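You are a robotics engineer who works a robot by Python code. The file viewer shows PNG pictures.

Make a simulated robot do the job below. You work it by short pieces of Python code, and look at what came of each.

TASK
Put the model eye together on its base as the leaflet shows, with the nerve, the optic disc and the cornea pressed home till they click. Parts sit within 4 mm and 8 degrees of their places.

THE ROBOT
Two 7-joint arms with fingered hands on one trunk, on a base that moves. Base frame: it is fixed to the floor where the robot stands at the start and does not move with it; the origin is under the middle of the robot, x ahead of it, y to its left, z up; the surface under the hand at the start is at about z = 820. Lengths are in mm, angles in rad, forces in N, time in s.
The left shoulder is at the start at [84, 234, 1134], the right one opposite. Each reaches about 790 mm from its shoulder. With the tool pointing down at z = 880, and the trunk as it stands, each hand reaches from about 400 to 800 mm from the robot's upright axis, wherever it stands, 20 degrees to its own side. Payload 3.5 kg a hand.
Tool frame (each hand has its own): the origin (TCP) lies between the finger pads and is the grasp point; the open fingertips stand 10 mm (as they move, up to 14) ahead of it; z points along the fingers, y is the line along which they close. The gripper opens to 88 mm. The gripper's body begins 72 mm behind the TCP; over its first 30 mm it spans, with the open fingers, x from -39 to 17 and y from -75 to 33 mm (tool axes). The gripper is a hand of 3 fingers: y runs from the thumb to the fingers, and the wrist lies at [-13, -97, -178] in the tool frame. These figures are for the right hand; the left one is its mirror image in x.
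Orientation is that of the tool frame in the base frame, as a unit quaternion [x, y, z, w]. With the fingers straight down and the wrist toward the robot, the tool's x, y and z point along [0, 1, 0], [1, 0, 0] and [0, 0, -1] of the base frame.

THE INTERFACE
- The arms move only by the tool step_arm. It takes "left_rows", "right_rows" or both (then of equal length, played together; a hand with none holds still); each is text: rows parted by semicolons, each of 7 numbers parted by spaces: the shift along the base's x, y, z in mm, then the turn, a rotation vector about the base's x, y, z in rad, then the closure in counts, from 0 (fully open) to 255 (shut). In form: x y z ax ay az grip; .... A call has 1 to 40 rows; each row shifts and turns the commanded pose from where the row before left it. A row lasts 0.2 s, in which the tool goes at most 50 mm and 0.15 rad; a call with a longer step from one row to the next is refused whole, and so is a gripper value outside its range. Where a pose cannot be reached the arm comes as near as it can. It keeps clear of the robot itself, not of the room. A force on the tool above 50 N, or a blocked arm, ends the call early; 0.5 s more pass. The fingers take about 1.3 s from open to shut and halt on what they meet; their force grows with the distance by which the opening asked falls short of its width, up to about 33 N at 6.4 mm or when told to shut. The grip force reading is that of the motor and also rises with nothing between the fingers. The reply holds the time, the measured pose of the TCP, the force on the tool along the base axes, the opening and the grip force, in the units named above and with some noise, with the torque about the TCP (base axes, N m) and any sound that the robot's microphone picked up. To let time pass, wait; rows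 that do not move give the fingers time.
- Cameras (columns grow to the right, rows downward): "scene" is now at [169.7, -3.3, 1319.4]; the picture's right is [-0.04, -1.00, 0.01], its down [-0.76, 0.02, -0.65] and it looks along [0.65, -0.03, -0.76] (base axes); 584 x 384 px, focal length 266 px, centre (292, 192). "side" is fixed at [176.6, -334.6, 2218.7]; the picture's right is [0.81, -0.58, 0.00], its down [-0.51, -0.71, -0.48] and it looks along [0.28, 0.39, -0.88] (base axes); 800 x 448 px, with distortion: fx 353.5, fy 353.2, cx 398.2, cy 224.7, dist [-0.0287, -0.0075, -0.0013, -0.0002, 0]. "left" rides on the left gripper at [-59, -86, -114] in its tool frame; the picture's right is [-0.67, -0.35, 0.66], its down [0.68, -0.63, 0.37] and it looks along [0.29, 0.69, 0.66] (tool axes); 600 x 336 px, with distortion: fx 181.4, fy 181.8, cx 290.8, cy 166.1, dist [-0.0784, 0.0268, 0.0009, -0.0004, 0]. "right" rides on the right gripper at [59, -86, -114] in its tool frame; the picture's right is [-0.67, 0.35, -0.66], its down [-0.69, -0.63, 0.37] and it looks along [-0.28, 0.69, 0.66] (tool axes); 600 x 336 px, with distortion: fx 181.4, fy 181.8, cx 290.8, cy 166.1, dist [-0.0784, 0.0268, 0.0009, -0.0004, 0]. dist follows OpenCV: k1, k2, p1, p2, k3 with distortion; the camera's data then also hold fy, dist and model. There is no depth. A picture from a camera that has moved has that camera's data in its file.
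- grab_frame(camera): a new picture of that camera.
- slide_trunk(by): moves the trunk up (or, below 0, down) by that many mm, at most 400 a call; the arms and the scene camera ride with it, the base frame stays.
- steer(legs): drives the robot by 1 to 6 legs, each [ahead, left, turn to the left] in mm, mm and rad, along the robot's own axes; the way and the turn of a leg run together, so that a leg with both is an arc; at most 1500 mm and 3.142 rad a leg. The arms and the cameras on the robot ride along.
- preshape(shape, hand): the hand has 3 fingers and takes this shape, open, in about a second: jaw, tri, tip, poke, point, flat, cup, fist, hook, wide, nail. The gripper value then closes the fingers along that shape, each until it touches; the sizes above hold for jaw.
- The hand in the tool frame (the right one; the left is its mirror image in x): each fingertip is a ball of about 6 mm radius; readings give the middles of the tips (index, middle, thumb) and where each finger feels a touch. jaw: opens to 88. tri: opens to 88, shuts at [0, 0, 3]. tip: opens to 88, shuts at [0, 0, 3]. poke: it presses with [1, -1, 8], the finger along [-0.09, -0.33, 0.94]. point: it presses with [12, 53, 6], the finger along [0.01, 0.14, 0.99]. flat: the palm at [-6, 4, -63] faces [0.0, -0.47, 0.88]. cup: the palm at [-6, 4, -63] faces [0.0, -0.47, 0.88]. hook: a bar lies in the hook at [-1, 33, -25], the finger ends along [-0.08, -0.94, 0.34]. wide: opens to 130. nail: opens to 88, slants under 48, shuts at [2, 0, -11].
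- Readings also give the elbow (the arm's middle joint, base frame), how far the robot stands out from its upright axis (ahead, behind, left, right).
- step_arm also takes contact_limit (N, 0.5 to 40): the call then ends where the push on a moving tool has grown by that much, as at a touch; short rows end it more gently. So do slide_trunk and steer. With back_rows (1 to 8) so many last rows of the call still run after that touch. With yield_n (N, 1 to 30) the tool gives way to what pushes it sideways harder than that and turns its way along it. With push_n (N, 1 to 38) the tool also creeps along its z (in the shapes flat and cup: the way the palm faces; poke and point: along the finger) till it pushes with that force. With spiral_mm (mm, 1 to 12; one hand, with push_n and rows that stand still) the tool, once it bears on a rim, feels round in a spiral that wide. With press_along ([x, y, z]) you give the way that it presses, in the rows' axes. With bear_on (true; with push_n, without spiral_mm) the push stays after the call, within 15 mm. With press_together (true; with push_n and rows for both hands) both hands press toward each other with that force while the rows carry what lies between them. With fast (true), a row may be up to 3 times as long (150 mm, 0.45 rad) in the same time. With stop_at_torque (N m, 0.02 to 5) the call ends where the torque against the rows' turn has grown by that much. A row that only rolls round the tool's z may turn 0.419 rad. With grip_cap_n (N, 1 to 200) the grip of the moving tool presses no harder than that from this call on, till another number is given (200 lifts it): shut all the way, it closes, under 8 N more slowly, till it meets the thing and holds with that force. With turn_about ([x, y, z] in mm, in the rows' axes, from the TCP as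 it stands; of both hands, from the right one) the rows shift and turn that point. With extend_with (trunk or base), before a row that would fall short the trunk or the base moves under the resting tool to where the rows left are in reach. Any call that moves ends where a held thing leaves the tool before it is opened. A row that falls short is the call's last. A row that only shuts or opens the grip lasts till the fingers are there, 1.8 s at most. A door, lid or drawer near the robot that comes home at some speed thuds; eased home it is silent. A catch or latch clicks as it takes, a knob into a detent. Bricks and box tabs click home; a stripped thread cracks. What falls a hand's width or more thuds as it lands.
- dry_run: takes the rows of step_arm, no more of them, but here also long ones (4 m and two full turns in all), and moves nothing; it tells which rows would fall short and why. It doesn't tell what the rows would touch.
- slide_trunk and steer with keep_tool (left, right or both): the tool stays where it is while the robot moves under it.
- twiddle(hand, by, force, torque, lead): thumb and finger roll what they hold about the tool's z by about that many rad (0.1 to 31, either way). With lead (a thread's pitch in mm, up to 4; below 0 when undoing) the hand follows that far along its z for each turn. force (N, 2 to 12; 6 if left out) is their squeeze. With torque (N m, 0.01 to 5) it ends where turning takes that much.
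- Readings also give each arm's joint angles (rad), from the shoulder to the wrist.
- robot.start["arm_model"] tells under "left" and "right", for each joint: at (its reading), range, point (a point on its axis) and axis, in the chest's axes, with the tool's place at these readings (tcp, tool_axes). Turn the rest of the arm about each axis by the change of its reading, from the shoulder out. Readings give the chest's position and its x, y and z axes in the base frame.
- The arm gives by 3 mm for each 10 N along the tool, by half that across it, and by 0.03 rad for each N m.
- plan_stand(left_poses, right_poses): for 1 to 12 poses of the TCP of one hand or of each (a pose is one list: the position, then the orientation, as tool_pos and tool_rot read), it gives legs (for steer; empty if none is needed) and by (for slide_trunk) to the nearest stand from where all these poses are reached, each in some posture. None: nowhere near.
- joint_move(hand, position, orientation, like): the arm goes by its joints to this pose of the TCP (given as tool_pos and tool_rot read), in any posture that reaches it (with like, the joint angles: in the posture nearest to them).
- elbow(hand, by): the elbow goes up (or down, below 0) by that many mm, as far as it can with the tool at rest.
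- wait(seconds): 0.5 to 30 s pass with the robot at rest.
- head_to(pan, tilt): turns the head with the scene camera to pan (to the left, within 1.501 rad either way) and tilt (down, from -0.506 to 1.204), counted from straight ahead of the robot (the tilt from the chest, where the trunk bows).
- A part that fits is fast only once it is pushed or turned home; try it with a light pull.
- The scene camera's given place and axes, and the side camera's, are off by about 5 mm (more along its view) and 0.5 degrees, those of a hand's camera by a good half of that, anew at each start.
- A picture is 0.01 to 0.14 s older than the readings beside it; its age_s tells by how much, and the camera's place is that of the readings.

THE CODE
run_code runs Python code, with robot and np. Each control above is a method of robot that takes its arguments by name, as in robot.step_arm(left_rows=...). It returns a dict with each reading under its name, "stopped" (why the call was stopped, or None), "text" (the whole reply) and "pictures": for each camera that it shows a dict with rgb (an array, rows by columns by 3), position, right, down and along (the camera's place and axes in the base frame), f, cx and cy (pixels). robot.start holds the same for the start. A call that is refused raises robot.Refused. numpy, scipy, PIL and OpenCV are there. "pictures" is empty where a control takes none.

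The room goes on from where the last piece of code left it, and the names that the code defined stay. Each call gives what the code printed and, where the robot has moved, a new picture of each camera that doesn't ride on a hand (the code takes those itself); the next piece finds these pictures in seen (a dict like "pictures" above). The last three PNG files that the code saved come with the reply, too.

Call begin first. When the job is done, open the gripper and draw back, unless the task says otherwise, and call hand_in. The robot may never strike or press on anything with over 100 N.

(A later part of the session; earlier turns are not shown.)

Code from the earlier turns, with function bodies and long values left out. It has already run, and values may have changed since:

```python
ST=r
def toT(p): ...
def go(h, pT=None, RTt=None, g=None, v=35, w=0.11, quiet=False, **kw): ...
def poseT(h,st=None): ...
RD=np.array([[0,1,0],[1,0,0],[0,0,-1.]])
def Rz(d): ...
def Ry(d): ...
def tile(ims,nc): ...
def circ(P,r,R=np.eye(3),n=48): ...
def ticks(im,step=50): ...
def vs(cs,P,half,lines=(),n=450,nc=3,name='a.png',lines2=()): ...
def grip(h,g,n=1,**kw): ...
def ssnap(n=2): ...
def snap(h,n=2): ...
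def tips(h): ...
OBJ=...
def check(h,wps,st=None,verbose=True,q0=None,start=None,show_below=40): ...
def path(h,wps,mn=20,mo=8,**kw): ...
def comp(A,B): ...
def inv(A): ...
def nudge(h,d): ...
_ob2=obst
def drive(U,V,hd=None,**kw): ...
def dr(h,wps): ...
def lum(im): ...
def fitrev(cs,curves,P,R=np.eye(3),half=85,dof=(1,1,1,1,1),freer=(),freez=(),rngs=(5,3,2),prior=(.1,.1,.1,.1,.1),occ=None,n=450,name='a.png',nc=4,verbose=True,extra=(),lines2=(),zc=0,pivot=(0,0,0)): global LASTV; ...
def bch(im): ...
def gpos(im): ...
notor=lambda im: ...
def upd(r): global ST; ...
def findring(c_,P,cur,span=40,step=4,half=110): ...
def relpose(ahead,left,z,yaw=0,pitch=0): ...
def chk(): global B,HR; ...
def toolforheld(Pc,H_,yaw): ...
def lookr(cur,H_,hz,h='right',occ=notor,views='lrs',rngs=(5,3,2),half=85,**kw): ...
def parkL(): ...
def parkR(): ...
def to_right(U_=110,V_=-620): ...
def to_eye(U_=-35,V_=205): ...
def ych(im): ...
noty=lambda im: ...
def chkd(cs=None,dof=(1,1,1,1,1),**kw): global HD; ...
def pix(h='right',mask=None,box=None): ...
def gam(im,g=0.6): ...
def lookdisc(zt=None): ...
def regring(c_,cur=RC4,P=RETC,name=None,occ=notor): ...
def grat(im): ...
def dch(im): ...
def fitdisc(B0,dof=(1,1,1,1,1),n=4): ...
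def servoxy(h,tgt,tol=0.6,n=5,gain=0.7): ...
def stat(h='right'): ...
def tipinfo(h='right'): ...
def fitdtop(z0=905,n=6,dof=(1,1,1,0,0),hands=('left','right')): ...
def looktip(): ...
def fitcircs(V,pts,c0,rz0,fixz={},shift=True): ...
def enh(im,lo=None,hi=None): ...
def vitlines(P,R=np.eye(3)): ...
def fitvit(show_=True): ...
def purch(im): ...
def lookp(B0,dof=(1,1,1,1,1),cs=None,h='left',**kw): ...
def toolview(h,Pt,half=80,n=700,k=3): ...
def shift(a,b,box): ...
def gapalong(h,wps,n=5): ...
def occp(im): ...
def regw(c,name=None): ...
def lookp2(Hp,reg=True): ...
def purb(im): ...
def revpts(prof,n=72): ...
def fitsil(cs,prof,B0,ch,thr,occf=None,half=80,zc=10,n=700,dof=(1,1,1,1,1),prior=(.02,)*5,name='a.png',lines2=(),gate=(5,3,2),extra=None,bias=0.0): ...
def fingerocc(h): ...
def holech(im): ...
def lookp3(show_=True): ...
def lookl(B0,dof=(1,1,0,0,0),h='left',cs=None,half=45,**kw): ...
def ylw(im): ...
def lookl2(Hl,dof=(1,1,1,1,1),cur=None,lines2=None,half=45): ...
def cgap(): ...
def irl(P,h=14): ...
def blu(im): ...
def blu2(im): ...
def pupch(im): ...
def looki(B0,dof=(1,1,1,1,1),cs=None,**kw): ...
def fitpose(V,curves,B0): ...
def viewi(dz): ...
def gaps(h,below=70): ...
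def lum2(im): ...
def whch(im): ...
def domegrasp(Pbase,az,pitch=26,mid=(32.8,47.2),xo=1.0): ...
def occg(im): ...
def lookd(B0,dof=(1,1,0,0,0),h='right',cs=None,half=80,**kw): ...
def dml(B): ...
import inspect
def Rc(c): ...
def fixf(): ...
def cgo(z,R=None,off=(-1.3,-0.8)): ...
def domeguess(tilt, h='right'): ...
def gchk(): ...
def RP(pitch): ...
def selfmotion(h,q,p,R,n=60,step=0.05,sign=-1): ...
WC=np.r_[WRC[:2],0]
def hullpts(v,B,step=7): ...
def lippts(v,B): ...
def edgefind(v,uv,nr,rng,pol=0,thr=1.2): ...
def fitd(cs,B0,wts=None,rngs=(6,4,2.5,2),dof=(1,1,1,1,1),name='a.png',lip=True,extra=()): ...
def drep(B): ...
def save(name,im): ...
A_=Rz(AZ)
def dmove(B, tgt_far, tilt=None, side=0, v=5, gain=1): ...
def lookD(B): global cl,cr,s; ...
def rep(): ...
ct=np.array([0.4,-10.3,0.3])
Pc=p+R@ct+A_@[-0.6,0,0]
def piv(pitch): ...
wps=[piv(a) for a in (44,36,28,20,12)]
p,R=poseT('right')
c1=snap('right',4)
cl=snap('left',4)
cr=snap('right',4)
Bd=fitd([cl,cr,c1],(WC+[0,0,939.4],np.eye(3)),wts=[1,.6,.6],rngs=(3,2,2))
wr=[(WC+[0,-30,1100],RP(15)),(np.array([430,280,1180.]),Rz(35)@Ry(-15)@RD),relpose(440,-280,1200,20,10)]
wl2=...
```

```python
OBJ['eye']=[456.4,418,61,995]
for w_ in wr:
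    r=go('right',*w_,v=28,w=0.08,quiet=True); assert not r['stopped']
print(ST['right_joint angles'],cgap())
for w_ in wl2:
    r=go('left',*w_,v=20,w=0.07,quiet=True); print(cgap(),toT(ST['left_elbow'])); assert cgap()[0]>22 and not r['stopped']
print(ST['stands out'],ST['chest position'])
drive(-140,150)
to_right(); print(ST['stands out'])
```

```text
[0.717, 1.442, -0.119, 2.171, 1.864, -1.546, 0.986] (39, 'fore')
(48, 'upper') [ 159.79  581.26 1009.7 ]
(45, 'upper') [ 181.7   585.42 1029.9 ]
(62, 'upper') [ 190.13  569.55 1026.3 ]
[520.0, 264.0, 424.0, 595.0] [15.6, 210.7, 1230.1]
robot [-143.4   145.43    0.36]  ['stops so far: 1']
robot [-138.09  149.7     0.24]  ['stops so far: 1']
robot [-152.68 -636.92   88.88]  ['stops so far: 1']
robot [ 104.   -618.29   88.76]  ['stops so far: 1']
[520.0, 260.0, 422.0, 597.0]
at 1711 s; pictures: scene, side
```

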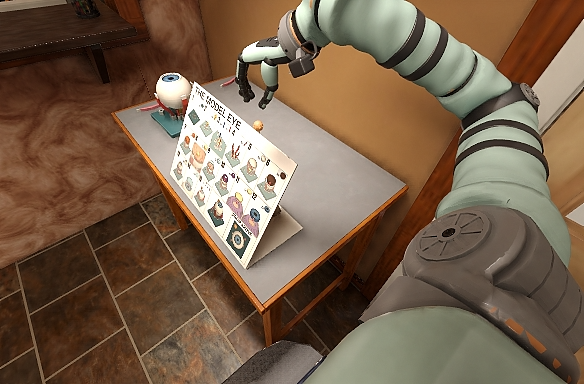

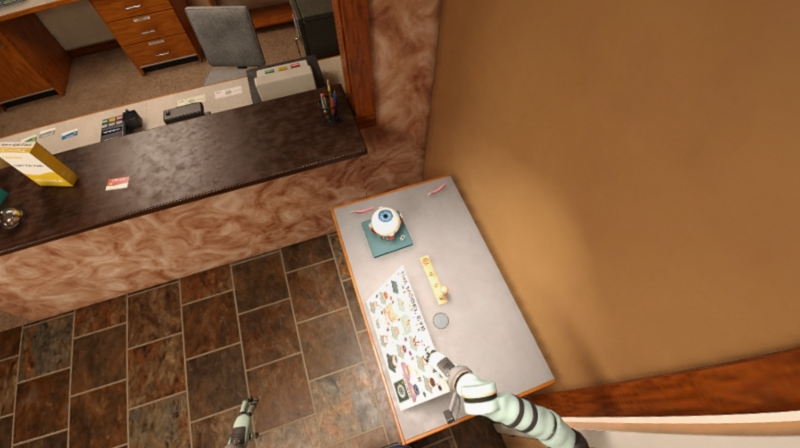

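```python
PCo=np.array([536,-11,820.])
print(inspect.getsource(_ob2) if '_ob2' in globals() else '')
for yaw in (90,100,110,120):
    wps=[(np.array([600,-170,1190.]),Rz(yaw)@Ry(-10)@RD),(np.array([600,-110,1000.]),Rz(yaw)@RD),(PCo+[30,-20,80],Rz(yaw)@RD),(PCo+[0,0,11],Rz(yaw)@RD)]
    print('yaw',yaw); check('right',wps,show_below=60); dr('right',wps)
```

```text
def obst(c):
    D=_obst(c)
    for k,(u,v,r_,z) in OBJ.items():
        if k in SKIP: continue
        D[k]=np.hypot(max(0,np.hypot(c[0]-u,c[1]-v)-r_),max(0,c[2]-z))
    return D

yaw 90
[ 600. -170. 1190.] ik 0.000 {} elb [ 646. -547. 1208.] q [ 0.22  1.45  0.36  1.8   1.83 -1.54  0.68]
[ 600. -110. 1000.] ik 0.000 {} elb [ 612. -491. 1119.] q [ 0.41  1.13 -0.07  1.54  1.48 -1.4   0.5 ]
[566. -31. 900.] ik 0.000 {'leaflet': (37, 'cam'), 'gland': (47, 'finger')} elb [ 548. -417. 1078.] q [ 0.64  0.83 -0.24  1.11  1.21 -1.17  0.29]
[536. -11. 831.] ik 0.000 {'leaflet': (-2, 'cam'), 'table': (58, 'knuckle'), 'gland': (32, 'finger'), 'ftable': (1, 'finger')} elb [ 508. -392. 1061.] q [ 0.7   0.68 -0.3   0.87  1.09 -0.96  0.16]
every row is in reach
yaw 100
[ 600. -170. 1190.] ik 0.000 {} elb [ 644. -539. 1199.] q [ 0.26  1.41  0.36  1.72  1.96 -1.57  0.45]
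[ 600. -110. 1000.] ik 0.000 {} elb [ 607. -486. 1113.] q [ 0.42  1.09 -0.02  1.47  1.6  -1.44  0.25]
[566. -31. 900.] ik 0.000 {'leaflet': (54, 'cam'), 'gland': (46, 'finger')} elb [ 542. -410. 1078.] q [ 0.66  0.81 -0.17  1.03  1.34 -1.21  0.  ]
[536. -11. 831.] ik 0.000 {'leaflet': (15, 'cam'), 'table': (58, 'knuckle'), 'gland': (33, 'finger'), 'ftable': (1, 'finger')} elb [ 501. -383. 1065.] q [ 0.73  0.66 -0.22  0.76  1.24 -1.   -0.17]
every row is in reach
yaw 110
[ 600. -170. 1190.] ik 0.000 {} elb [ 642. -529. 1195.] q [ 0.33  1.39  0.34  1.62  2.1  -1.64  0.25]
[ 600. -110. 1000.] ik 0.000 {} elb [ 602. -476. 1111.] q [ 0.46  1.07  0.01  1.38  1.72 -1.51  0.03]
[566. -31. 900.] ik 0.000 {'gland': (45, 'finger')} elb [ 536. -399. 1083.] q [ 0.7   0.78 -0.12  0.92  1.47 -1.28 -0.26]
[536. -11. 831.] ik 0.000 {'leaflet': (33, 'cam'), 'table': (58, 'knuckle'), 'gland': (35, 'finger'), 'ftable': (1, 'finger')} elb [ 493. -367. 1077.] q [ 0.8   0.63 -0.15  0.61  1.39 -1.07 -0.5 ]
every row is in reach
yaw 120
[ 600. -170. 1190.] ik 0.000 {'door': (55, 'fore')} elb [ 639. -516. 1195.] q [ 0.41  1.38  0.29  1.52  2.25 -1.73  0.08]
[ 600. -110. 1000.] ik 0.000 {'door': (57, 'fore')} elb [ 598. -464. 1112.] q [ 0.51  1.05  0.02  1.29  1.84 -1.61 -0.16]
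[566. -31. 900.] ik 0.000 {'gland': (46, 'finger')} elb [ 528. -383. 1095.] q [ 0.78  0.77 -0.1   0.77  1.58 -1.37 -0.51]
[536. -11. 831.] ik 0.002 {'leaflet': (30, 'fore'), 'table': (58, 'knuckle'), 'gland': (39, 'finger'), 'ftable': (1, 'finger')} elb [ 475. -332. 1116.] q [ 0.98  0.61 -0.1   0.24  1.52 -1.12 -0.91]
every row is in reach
at 1711 s; pictures: scene, side
```

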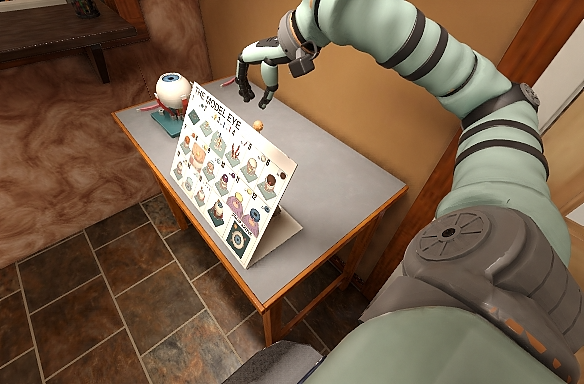

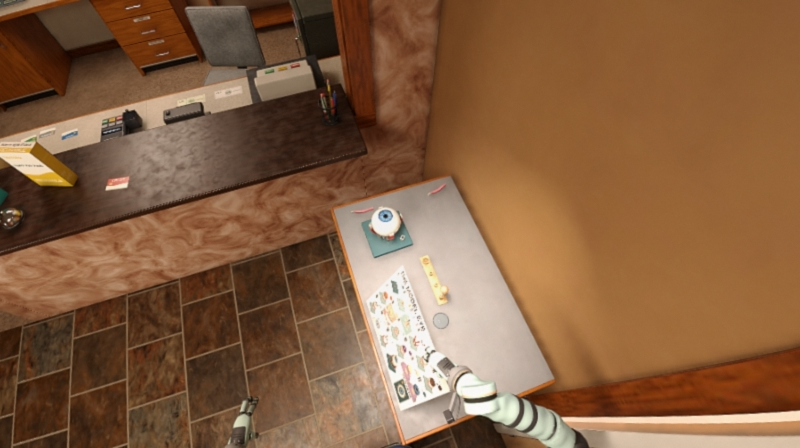

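```python
YW=108
wps=[(np.array([600,-170,1190.]),Rz(YW)@Ry(-10)@RD),(np.array([600,-110,1000.]),Rz(YW)@Ry(-10)@RD),(PCo+[45,-45,70],Rz(YW)@Ry(-15)@RD)]
grip('right',25,1)
path('right',wps,mn=25,v=25,w=0.07); print(gaps('right'))
c1=snap('right',4)
path('right',[(PCo+[12,-8,55],Rz(YW)@RD)],mn=22,v=12,w=0.06); print(gaps('right'))
c2=snap('right',4)
vs([c1,c2],PCo+[0,0,8],55,lines=[circ(PCo,31.5)],n=750,nc=2)
save('b.png',c1['rgb'])
```

```text
right T [582.4  -53.13 890.1 ] F [-0.43 -0.65 -0.1 ] open 80.2 gf 0.0 elb [ 537. -460. 1039.]  ['stops so far: 1']
{'gland': (58, 'finger')}
right T [549.04 -21.98 874.2 ] F [ 0.18 -1.3  -0.1 ] open 80.2 gf 0.0 elb [ 513. -388. 1071.]  ['stops so far: 1']
{'leaflet': (48, 'cam'), 'gland': (24, 'finger')}
at 1721 s; pictures: scene, side, a.png, b.png
```

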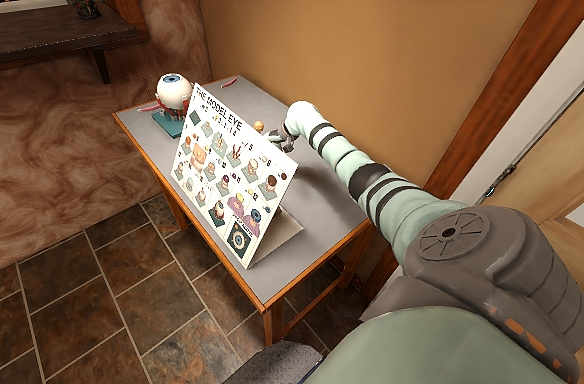

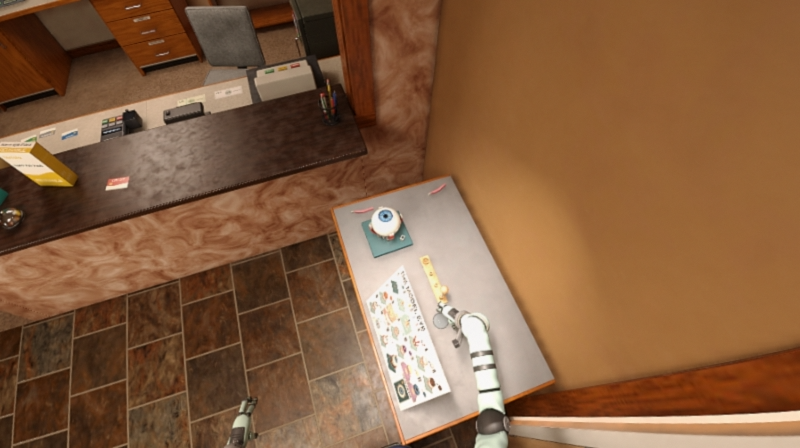

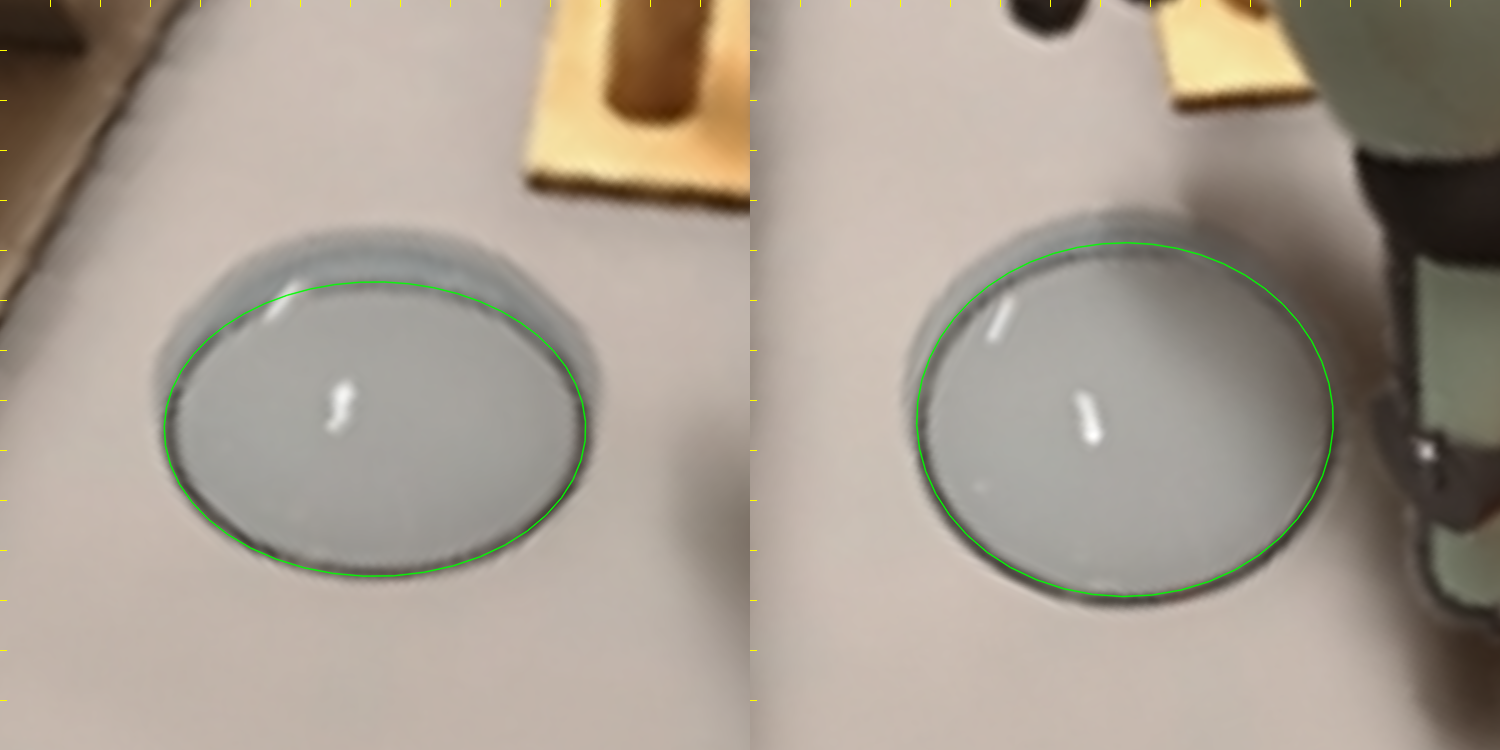

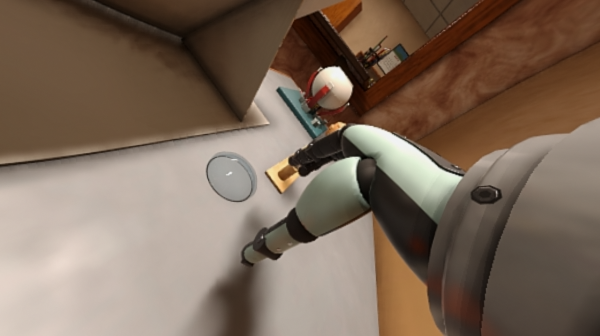

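```python
Rk=Rz(YW)@RD
def kgo(z,v=6): return go('right',PCo+[0,0,z]-Rk@[-1.3,-0.8,0],Rk,v=v,quiet=True)
kgo(30); print(gaps('right'),ST['right_fingertips'])
KC=[dict(r=30.2,z=0.3,ch=lum,pol=1,thr=0.004),dict(r=31.7,z=0.3,ch=lum,pol=-1,thr=0.004,arc=(0.1,1))]
def lookk(P,name='a.png',**kw):
    c=snap('right',4)
    B_=fitrev([c],KC,P,np.eye(3),dof=(1,1,0,0,0),half=55,n=750,zc=8,rngs=(2.5,1.5,1),prior=(.05,)*5,occ=occg,lines2=[circ(t,6) for t in tips('right')],name=name,**kw)
    H_=comp(inv(poseT('right')),B_); print('  in tool',H_[0],'tips in part',[np.round([np.hypot(*x[:2]),x[2]],1).tolist() for x in (np.array(tips('right'))-B_[0])@B_[1]],ST.get('right_touch')); return B_,H_
Bk,Hk=lookk(PCo)
```

```text
{'leaflet': (30, 'cam'), 'gland': (25, 'finger')} [[5.5, 45.8, 4.2], [-10.5, 45.1, 3.3], [-0.4, -45.6, 2.4]]
fit [536.69 -11.66 820.  ] axis deg [0. 0.] r [np.float64(30.2), np.float64(31.7)] z [np.float64(0.3), np.float64(0.3)] med px 0.19 n [91]
  in tool [-1.34 -2.6  28.6 ] tips in part [[48.8, 24.5], [48.5, 25.4], [43.1, 26.1]] None
at 1722 s; pictures: scene, side, a.png
```

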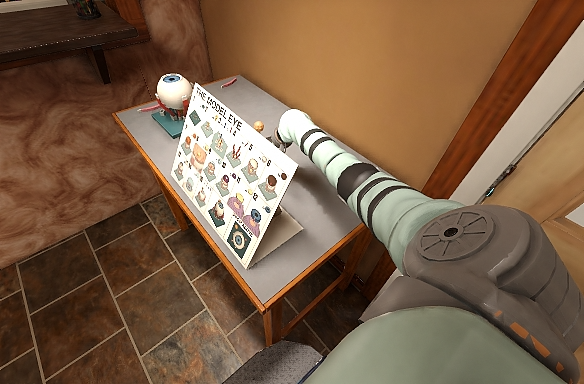

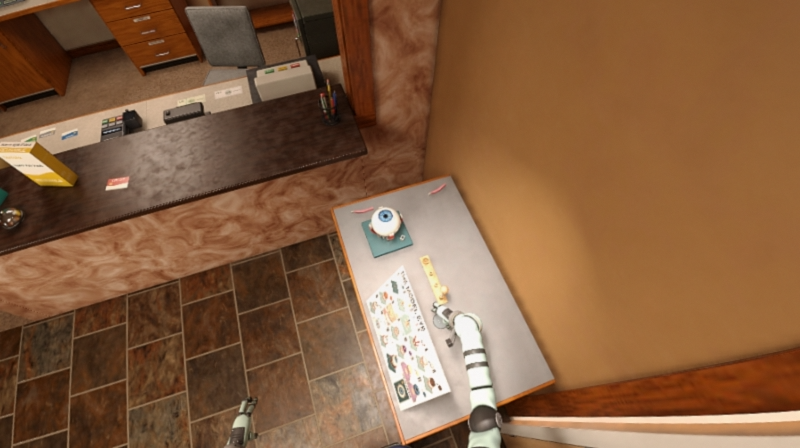

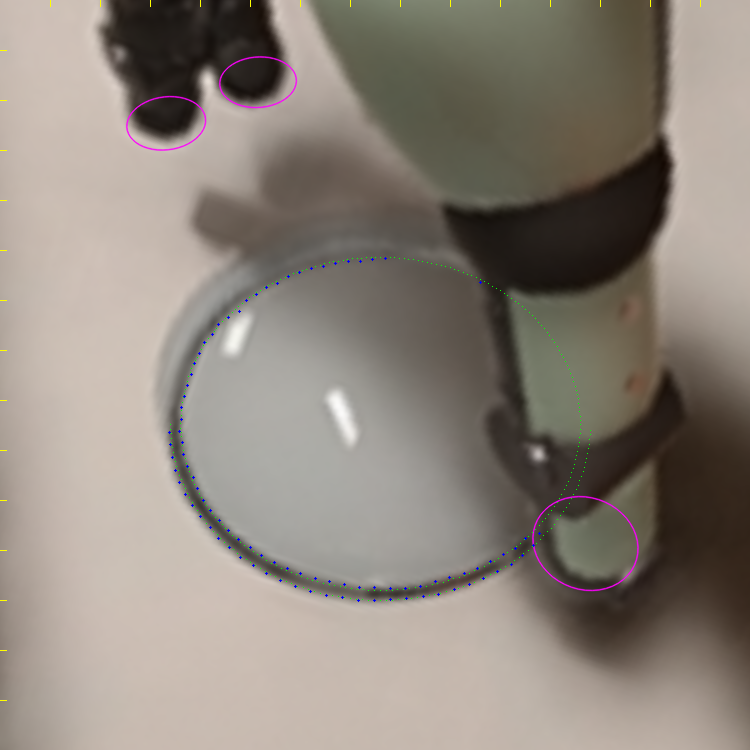

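```python
PCo=Bk[0].copy()
grip('right',45,1); print(ST['right_opening'],ST['right_fingertips'])
kgo(14,v=4); Bk,Hk=lookk(PCo)
nudge('right',Rk@[Hk[0][0]+1.3,Hk[0][1]+0.5,0])
for i in range(6):
    nudge('right',[0,0,-1.0]); F=toT(ST['right_mean force']); print(poseT('right')[0]-PCo,F,ST.get('right_touch'),ST['right_fingertips'])
    if F[2]>1.0 or ST.get('right_touch'): break
Bk,Hk=lookk(PCo)
```

```text
74.5 [[4.3, 42.2, 4.2], [-9.8, 43.6, 2.7], [0.7, -41.1, 3.0]]
fit [536.99 -11.02 820.  ] axis deg [0. 0.] r [np.float64(30.2), np.float64(31.7)] z [np.float64(0.3), np.float64(0.3)] med px 0.14 n [79]
  in tool [-2.59 -1.01 15.29] tips in part [[43.8, 11.0], [44.0, 12.8], [42.5, 11.5]] None
[-0.17 -0.35 15.6 ] [ 0.01  0.33 -0.3 ] None [[4.3, 42.2, 4.2], [-10.6, 42.2, 2.3], [0.1, -43.5, 4.0]]
[-0.29  0.76 13.7 ] [-0.61  0.37 -0.32] None [[4.3, 42.2, 4.2], [-10.6, 42.2, 2.3], [0.1, -43.5, 4.0]]
[-0.7   0.02 11.9 ] [-0.12 -0.29 -0.64] None [[4.3, 42.2, 4.2], [-10.6, 42.2, 2.3], [0.1, -43.5, 4.0]]
[ 0.61 -0.54 11.6 ] [-0.23 -0.08 -0.09] None [[4.3, 42.2, 4.2], [-10.6, 42.2, 2.3], [0.1, -43.5, 4.0]]
[-0.24 -0.48 11.2 ] [0.04 0.02 0.09] None [[4.3, 42.2, 4.2], [-10.6, 42.2, 2.3], [0.1, -43.5, 4.0]]
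[ 0.85  0.78 10.3 ] [-0.18 -0.27  2.14] [None, [-8.1, 42.4, 10.4], None] [[4.3, 42.2, 4.2], [-8.3, 42.2, 2.5], [0.1, -43.5, 4.0]]
fit [536.7  -10.77 820.  ] axis deg [0. 0.] r [np.float64(30.2), np.float64(31.7)] z [np.float64(0.3), np.float64(0.3)] med px 0.13 n [82]
  in tool [ 0.72  0.36 10.3 ] tips in part [[42.0, 6.1], [42.8, 7.8], [43.9, 6.3]] [None, [-8.1, 42.4, 10.4], None]
at 1729 s; pictures: scene, side, a.png
```

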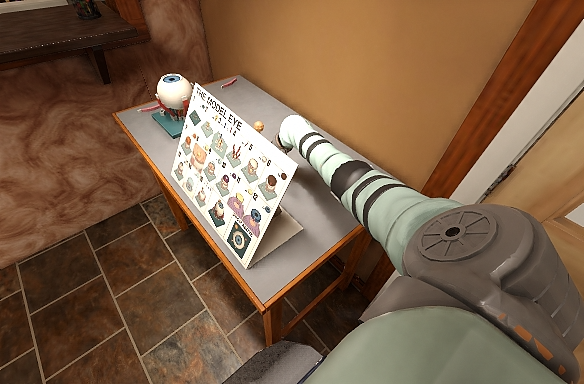

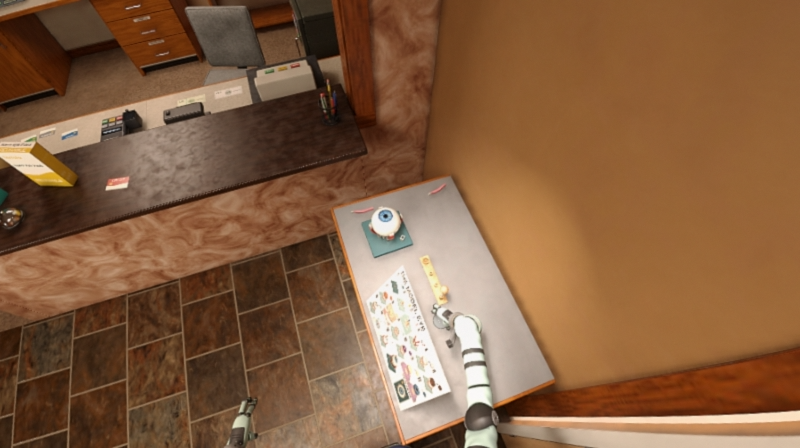

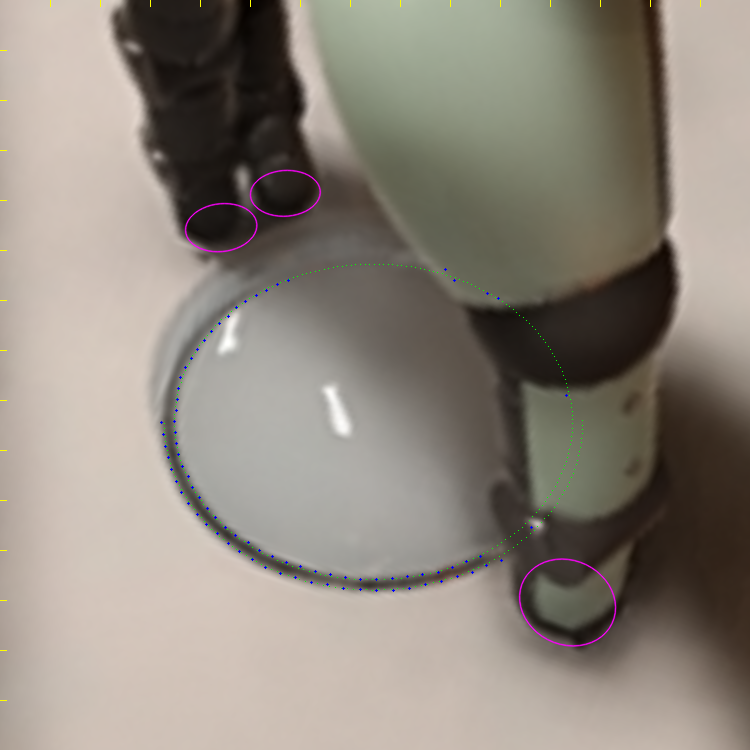

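```python
nudge('right',Rk@[1.2,0.4,-0.5])
grip('right',140,3,grip_cap_n=6); stat('right'); print(ST['right_finger_force'],ST['right_fingertips'])
Bk,Hk=lookk(PCo,name='b.png')
Pt=np.array([0,0,3.]); tv0=toolview('right',Pt,55)
for i in range(3):
    r=nudge('right',[0,0,2.5]); stat('right'); print(ST['right_finger_force'],ST['right_fingertips'])
tv1=toolview('right',Pt,55)
save('a.png',tile([ticks(tv0['rgb'].copy()),ticks(tv1['rgb'].copy())],2))
```

```text
[  78.82 -427.7   830.  ] F [0.04 0.08 1.24] [[4.6, 31.0, 2.5], [-8.0, 33.3, 6.0], [0.3, -30.8, 2.3]] 58.0
5.4 [[5.2, 35.4, 2.4], [-8.9, 35.0, 3.2], [-0.3, -36.0, 3.3]]
fit [534.67  -7.8  820.  ] axis deg [0. 0.] r [np.float64(30.2), np.float64(31.7)] z [np.float64(0.3), np.float64(0.3)] med px 0.3 n [45]
  in tool [-0.92  2.15  9.99] tips in part [[33.8, 7.6], [33.8, 6.7], [38.1, 6.8]] [[4.6, 31.0, 2.5], [-8.0, 33.3, 6.0], [0.3, -30.8, 2.3]]
[  78.98 -429.64  831.9 ] F [-0.12  0.12 -0.66] [[5.4, 31.1, 2.6], [-7.0, 30.3, 2.8], [0.2, -32.8, 2.0]] 57.6
6.3 [[5.2, 35.4, 2.4], [-8.9, 35.0, 3.2], [0.0, -36.4, 1.7]]
[  80.01 -428.92  835.2 ] F [ 0.04  0.05 -0.44] [[5.0, 30.8, 3.5], [-7.1, 30.7, 3.3], [-0.1, -31.6, 1.9]] 57.6
5.8 [[5.2, 35.4, 2.4], [-8.9, 35.0, 3.2], [0.0, -36.4, 1.7]]
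[  78.95 -429.54  837.3 ] F [-0.56  0.2  -0.15] [[4.5, 30.8, 3.2], [-6.8, 31.2, 3.8], [0.1, -32.0, 1.6]] 57.5
6.1 [[5.2, 35.4, 2.4], [-8.9, 35.0, 3.2], [0.0, -36.4, 1.7]]
at 1733 s; pictures: scene, side, b.png, a.png
```

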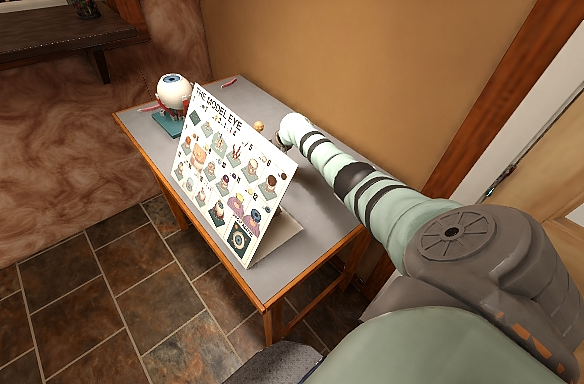

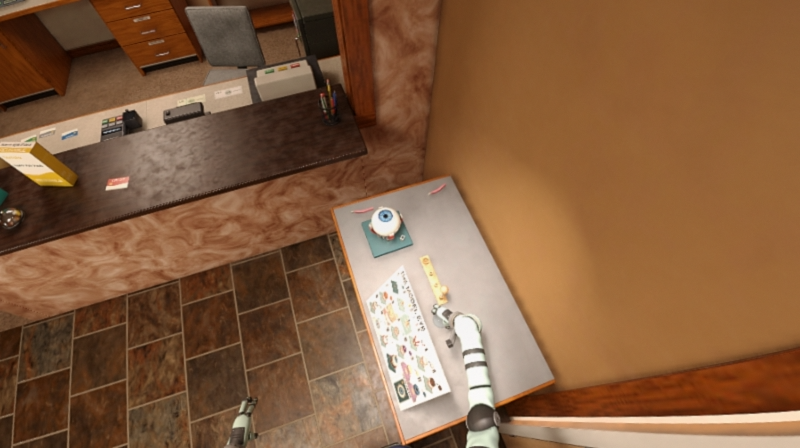

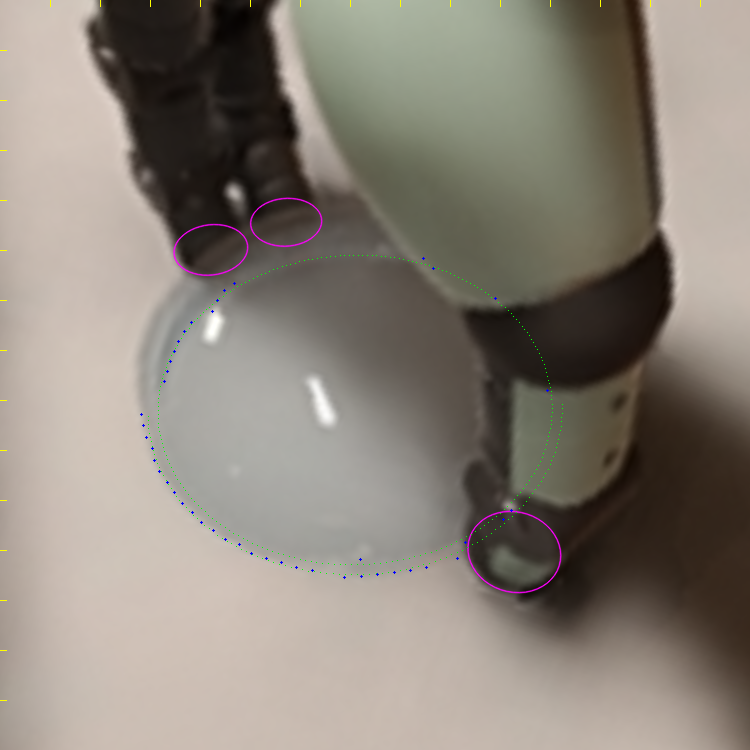

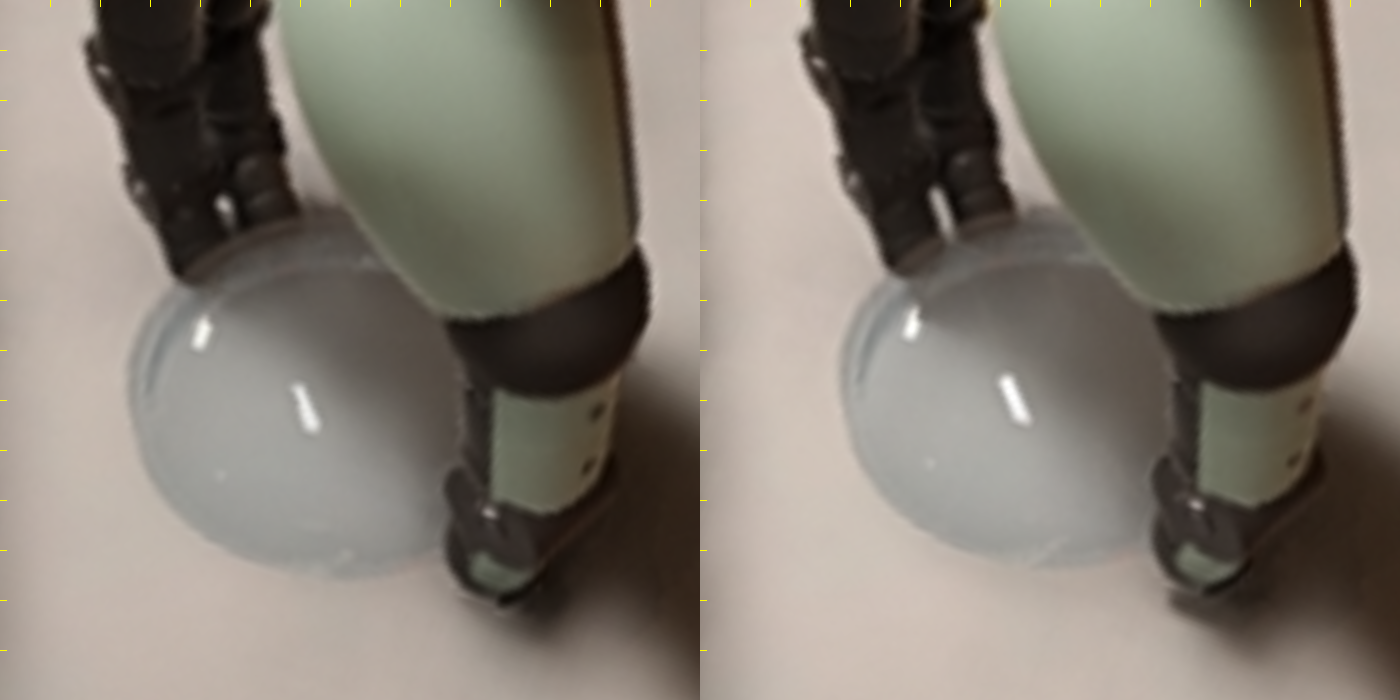

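```python
L=[tv1]
for i in range(3):
    upd(robot.wait(seconds=5)); print(ST['right_opening'],ST['right_finger_force'],ST['right_fingertips'],ST.get('right_touch'))
    t_=toolview('right',Pt,55); L.append(t_); print(shift(tv1,t_,(110,330,260,560)),shift(tv1,t_,(250,480,420,600)))
save('a.png',tile([ticks(L[0]['rgb'].copy()),ticks(L[-1]['rgb'].copy())],2)); tvk=L[-1]
```

```text
57.5 6.0 [[5.2, 35.4, 2.4], [-8.9, 35.0, 3.2], [0.0, -36.4, 1.7]] [[4.1, 31.1, 3.1], [-8.1, 30.7, 3.2], [0.0, -32.2, 1.9]]
(np.int64(2), np.int64(-2), 0.994) (np.int64(1), np.int64(-1), 0.994)
57.5 5.8 [[3.6, 35.0, 3.1], [-8.9, 35.0, 3.2], [-2.2, -36.0, 1.8]] [[4.5, 31.3, 2.4], [-8.7, 30.8, 2.9], [-1.2, -31.7, 1.6]]
(np.int64(3), np.int64(-1), 0.988) (np.int64(1), np.int64(-1), 0.994)
57.5 5.9 [[3.6, 35.0, 3.1], [-8.9, 35.0, 3.2], [-0.2, -36.6, 1.1]] [[3.3, 31.0, 3.4], [-8.1, 30.9, 2.5], [0.6, -32.1, 1.2]]
(np.int64(2), np.int64(0), 0.99) (np.int64(0), np.int64(0), 0.996)
at 1748 s; pictures: scene, side, a.png
```

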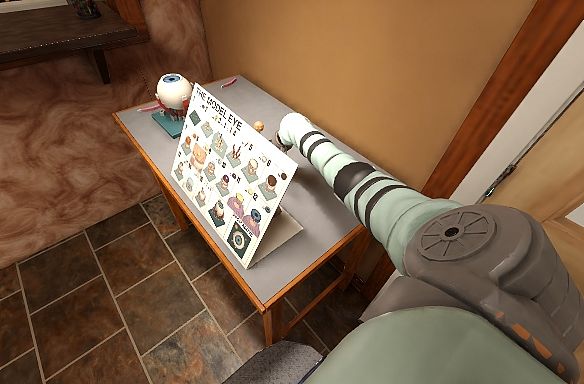

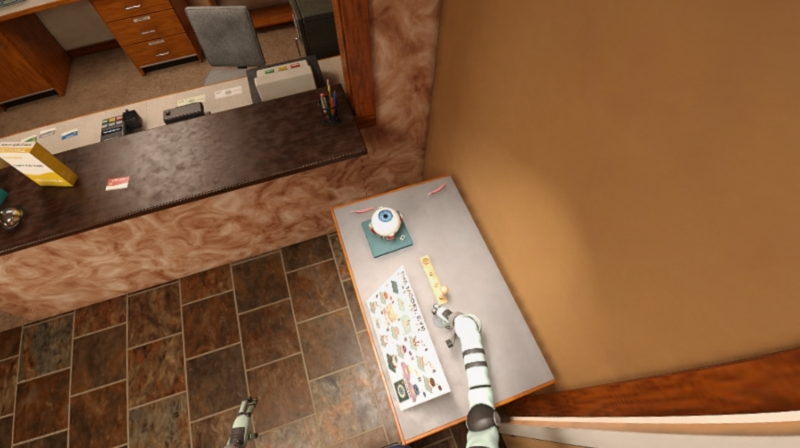

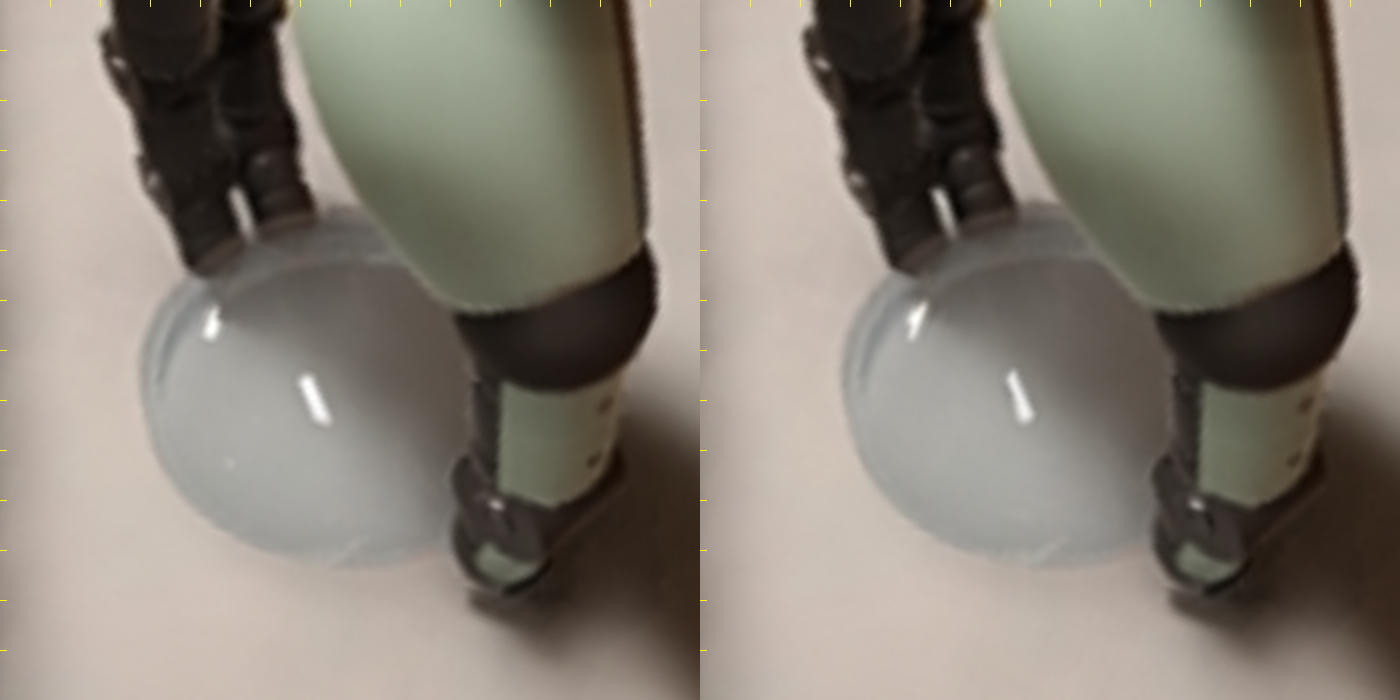

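```python
path('right',[(PCo+[10,-12,50],Rk),(PCo+[45,-50,75],Rz(YW)@Ry(-10)@RD)],mn=22,v=12,w=0.05); cg1=snap('right',4)
path('right',[(np.array([590,-90,950.]),Rz(YW)@Ry(-10)@RD)],mn=22,v=15,w=0.05); cg2=snap('right',4)
wps=[(np.array([600,-130,1020.]),Rz(YW)@Ry(-10)@RD),(np.array([600,-170,1190.]),Rz(YW)@Ry(-10)@RD),relpose(440,-280,1200,20,10)]
path('right',wps,mn=25,v=20,w=0.05); print(ST['right_joint angles'],ST.get('right_touch'),ST['right_opening'])
vs([cg1,cg2],[570,72,900],80,lines=[circ(np.array([570,72,934.]),17),circ(np.array([570,72,825.]),7)],n=700,nc=2)
t_=toolview('right',Pt,55); save('b.png',t_['rgb'])
```

```text
right T [579.22 -63.23 896.6 ] F [ 0.25 -0.14  0.4 ] open 57.6 gf 6.5 elb [ 549. -458. 1044.]  ['right_touch: [[4.6, 30.2, 2.4], [-8.1, 31.4, 2.5], [0.4, -31.9, 1.8]]', 'stops so far: 1']
right T [590.3  -90.62 950.7 ] F [-0.66  0.12 -1.6 ] open 57.6 gf 5.5 elb [ 573. -484. 1057.]  ['right_touch: [[3.6, 30.5, 3.2], [-8.3, 30.2, 2.2], [-0.3, -31.5, 1.9]]', 'stops so far: 1']
right T [ 388.02 -184.66 1200.  ] F [ 0.86 -0.79 -0.1 ] open 56.8 gf 5.7 elb [ 629. -486. 1240.]  ['right_touch: [[5.3, 30.9, 2.5], [-6.4, 30.6, 2.9], [0.3, -32.9, 1.9]]', 'stops so far: 1']
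[0.73, 1.47, -0.147, 2.192, 1.85, -1.513, 1.005] [[5.3, 30.9, 2.5], [-6.4, 30.6, 2.9], [0.3, -32.9, 1.9]] 56.8
at 1760 s; pictures: scene, side, a.png, b.png
```

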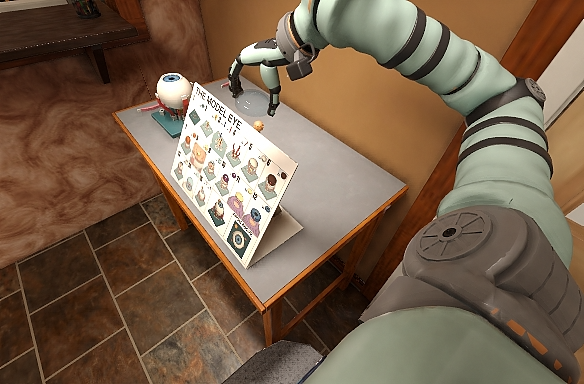

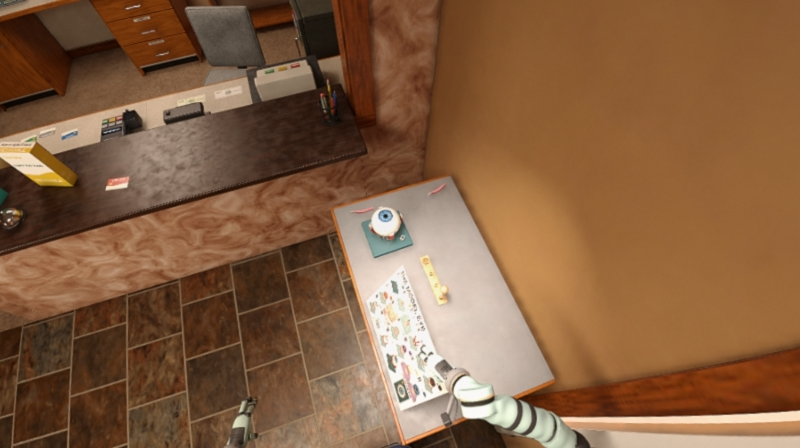

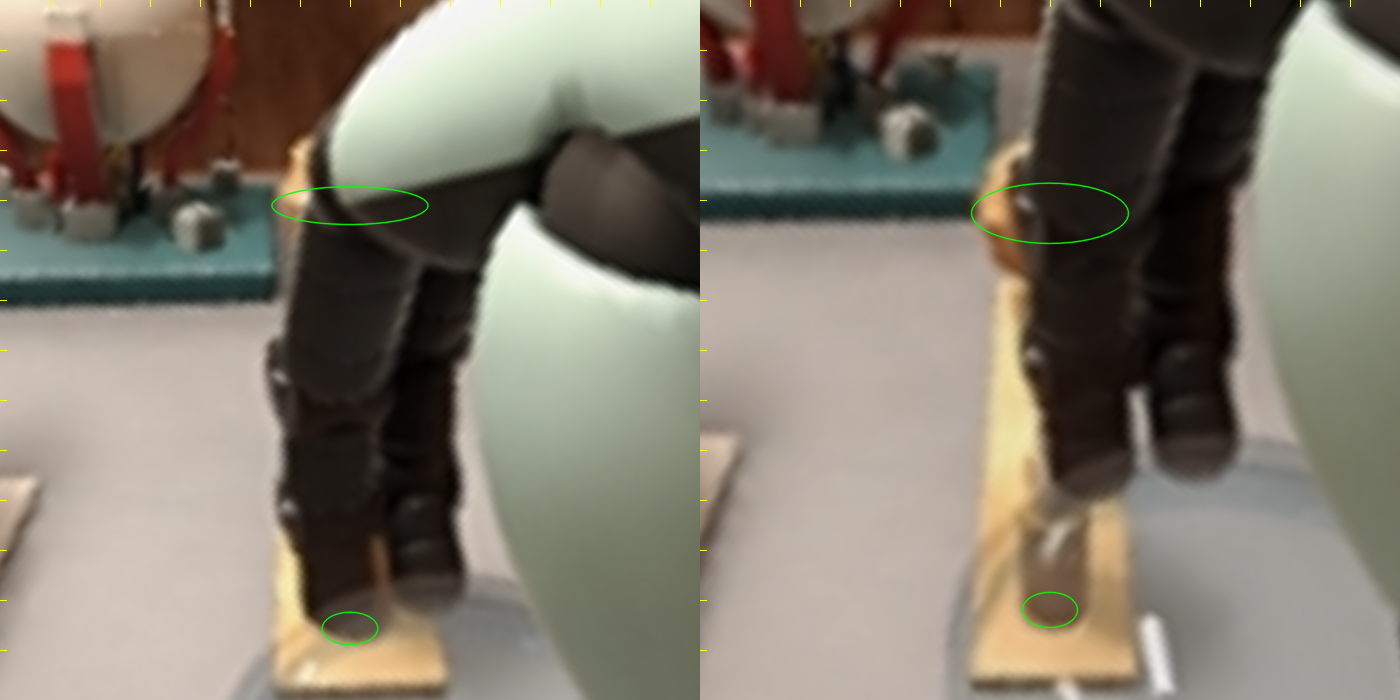

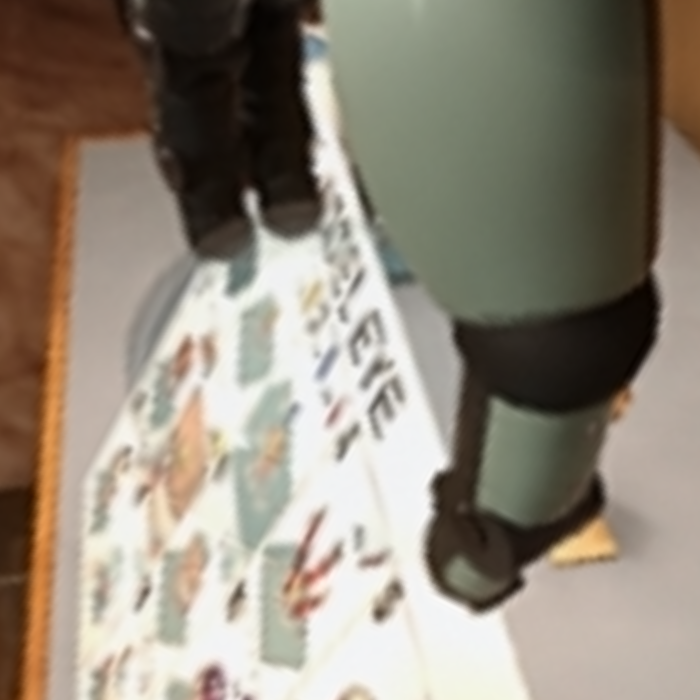

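```python
def gchk(): print('  grip',ST['right_opening'],ST['right_finger_force'],ST.get('right_touch')); assert ST.get('right_touch')
drive(-150,-615); gchk()
drive(-150,-615,0); gchk()
drive(-135,185); gchk(); print(ST['stands out'])
upd(robot.head_to(pan=0.45,tilt=0.9)); drive(-30,190); gchk()
print(cgap(),poseT('right')[0],poseT('left')[0])
wl=[(np.array([435,460,1070.]),Rz(-15)@RD),(np.array([450,520,1060.]),Rz(-22)@RD),(np.array([440,550,1030.]),Rz(-25)@RD)]
check('left',wl,show_below=70); dr('left',wl)
wr=[(np.array([430,200,1200.]),Rz(35)@Ry(-10)@RD),(np.array([440,340,1130.]),RP(0)),(WC+[0,0,1050],RP(0)),(WC+[0,0,1003],RP(0))]
check('right',wr,show_below=70); dr('right',wr)
```

```text
robot [-154.68 -617.39   88.76]  ['right_touch: [[5.5, 31.1, 3.5], [-7.5, 30.9, 2.9], [-0.1, -32.1, 2.2]]', 'stops so far: 1']
  grip 56.8 6.0 [[5.5, 31.1, 3.5], [-7.5, 30.9, 2.9], [-0.1, -32.1, 2.2]]
robot [-145.57 -610.44   -0.5 ]  ['right_touch: [[5.6, 30.5, 3.3], [-7.6, 30.6, 2.9], [0.1, -32.5, 1.9]]', 'stops so far: 1']
  grip 56.7 5.8 [[5.6, 30.5, 3.3], [-7.6, 30.6, 2.9], [0.1, -32.5, 1.9]]
robot [-135.37  184.38   -0.73]  ['right_touch: [[5.0, 30.8, 3.7], [-7.2, 31.7, 2.9], [0.5, -31.6, 2.5]]', 'stops so far: 1']
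  grip 56.7 6.2 [[5.0, 30.8, 3.7], [-7.2, 31.7, 2.9], [0.5, -31.6, 2.5]]
[520.0, 257.0, 422.0, 596.0]
robot [-32.97 190.65  -0.44]  ['right_touch: [[4.7, 31.3, 3.2], [-7.7, 30.8, 2.7], [-0.1, -32.1, 1.3]]', 'stops so far: 1']
  grip 56.9 6.3 [[4.7, 31.3, 3.2], [-7.7, 30.8, 2.7], [-0.1, -32.1, 1.3]]
(84, 'upper') [ 405.31  -91.8  1199.7 ] [ 435.21  405.89 1129.2 ]
[ 435.  460. 1070.] ik 0.000 {'counter': (52, 'upper'), 'eye': (65, 'finger')} elb [ 178.  574. 1027.] q [ 0.56  0.57  0.12  2.12  1.65 -2.44  1.13]
[ 450.  520. 1060.] ik 0.000 {'counter': (50, 'upper'), 'eye': (59, 'finger')} elb [ 172.  575. 1023.] q [ 0.54  0.56  0.31  1.95  1.68 -2.4   0.76]
[ 440.  550. 1030.] ik 0.002 {'counter': (48, 'fore'), 'eye': (52, 'finger')} elb [ 152.  570. 1006.] q [ 0.47  0.51  0.41  1.91  1.66 -2.36  0.55]
every row is in reach
[ 430.  200. 1200.] ik 0.000 {} elb [ 302. -143. 1239.] q [ 1.45  0.68 -0.79  1.97  1.6  -1.77  1.4 ]
[ 440.  340. 1130.] ik 0.000 {} elb [ 314.   -5. 1219.] q [ 1.53  0.22 -0.91  1.44  1.52 -1.65  1.09]
[ 456.  418. 1050.] ik 0.000 {'eye': (45, 'finger')} elb [ 287.   74. 1192.] q [ 1.52 -0.07 -0.99  1.02  1.3  -1.38  0.89]
[ 456.  418. 1003.] ik 0.002 {'mE': (50, 'finger'), 'mN': (44, 'finger'), 'mW': (47, 'finger'), 'mS': (50, 'finger'), 'eye': (-2, 'finger')} elb [ 281.   74. 1167.] q [ 1.44 -0.09 -1.04  0.99  1.22 -1.28  0.86]
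every row is in reach
at 1774 s; pictures: scene, side
```

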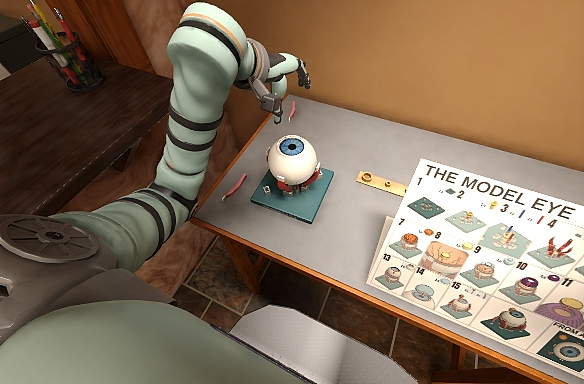

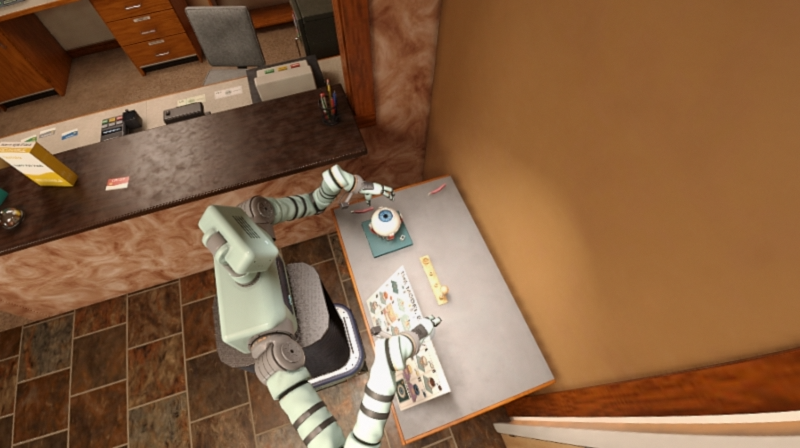

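```python
for w_ in wl:
    r=go('left',*w_,v=20,w=0.07,quiet=True); print(cgap(),toT(ST['left_elbow'])); assert cgap()[0]>22 and not r['stopped']
for w_ in wr[:3]:
    r=go('right',*w_,v=22,w=0.06,quiet=True); gchk(); assert not r['stopped']
go('right',WC+[0,0,1022]-RP(0)@[-1,-0.5,0],RP(0),v=8,quiet=True)
cl=snap('left',4); cr=snap('right',4); s=ssnap(4); print(cgap(),ST['right_fingertips'])
Hk=(np.array([-1,-0.5,8.5]),RD.T)
Bk=comp(poseT('right'),Hk)
def kl(B): return [B[0]+circ(np.array([0,0,z]),31.6)@B[1].T for z in (0,8)]
DTOP=WC+[0,0,939.4]
col=[circ(DTOP+[0,0,50],29.5),circ(DTOP+[0,0,52.8],35.7)]
vs([cl,cr],WC+[0,0,1005],55,lines=kl(Bk),lines2=col,n=900,nc=2)
```

```text
(49, 'upper') [ 174.19  580.5  1030.3 ]
(51, 'upper') [ 175.72  576.36 1023.  ]
(48, 'fore') [ 155.68  569.01 1008.9 ]
  grip 56.5 6.0 [[4.1, 30.8, 3.6], [-8.3, 31.6, 1.5], [-0.5, -31.3, 2.2]]
  grip 56.7 5.8 [[3.8, 30.5, 2.8], [-7.8, 31.1, 1.8], [0.5, -30.9, 2.4]]
  grip 59.8 6.1 [[5.3, 31.1, 3.0], [-8.1, 30.6, 2.1], [1.4, -31.1, 1.9]]
(46, 'fore') [[5.2, 34.7, 3.3], [-8.8, 33.1, 3.8], [-0.4, -34.9, 2.2]]
at 1789 s; pictures: scene, side, a.png
```

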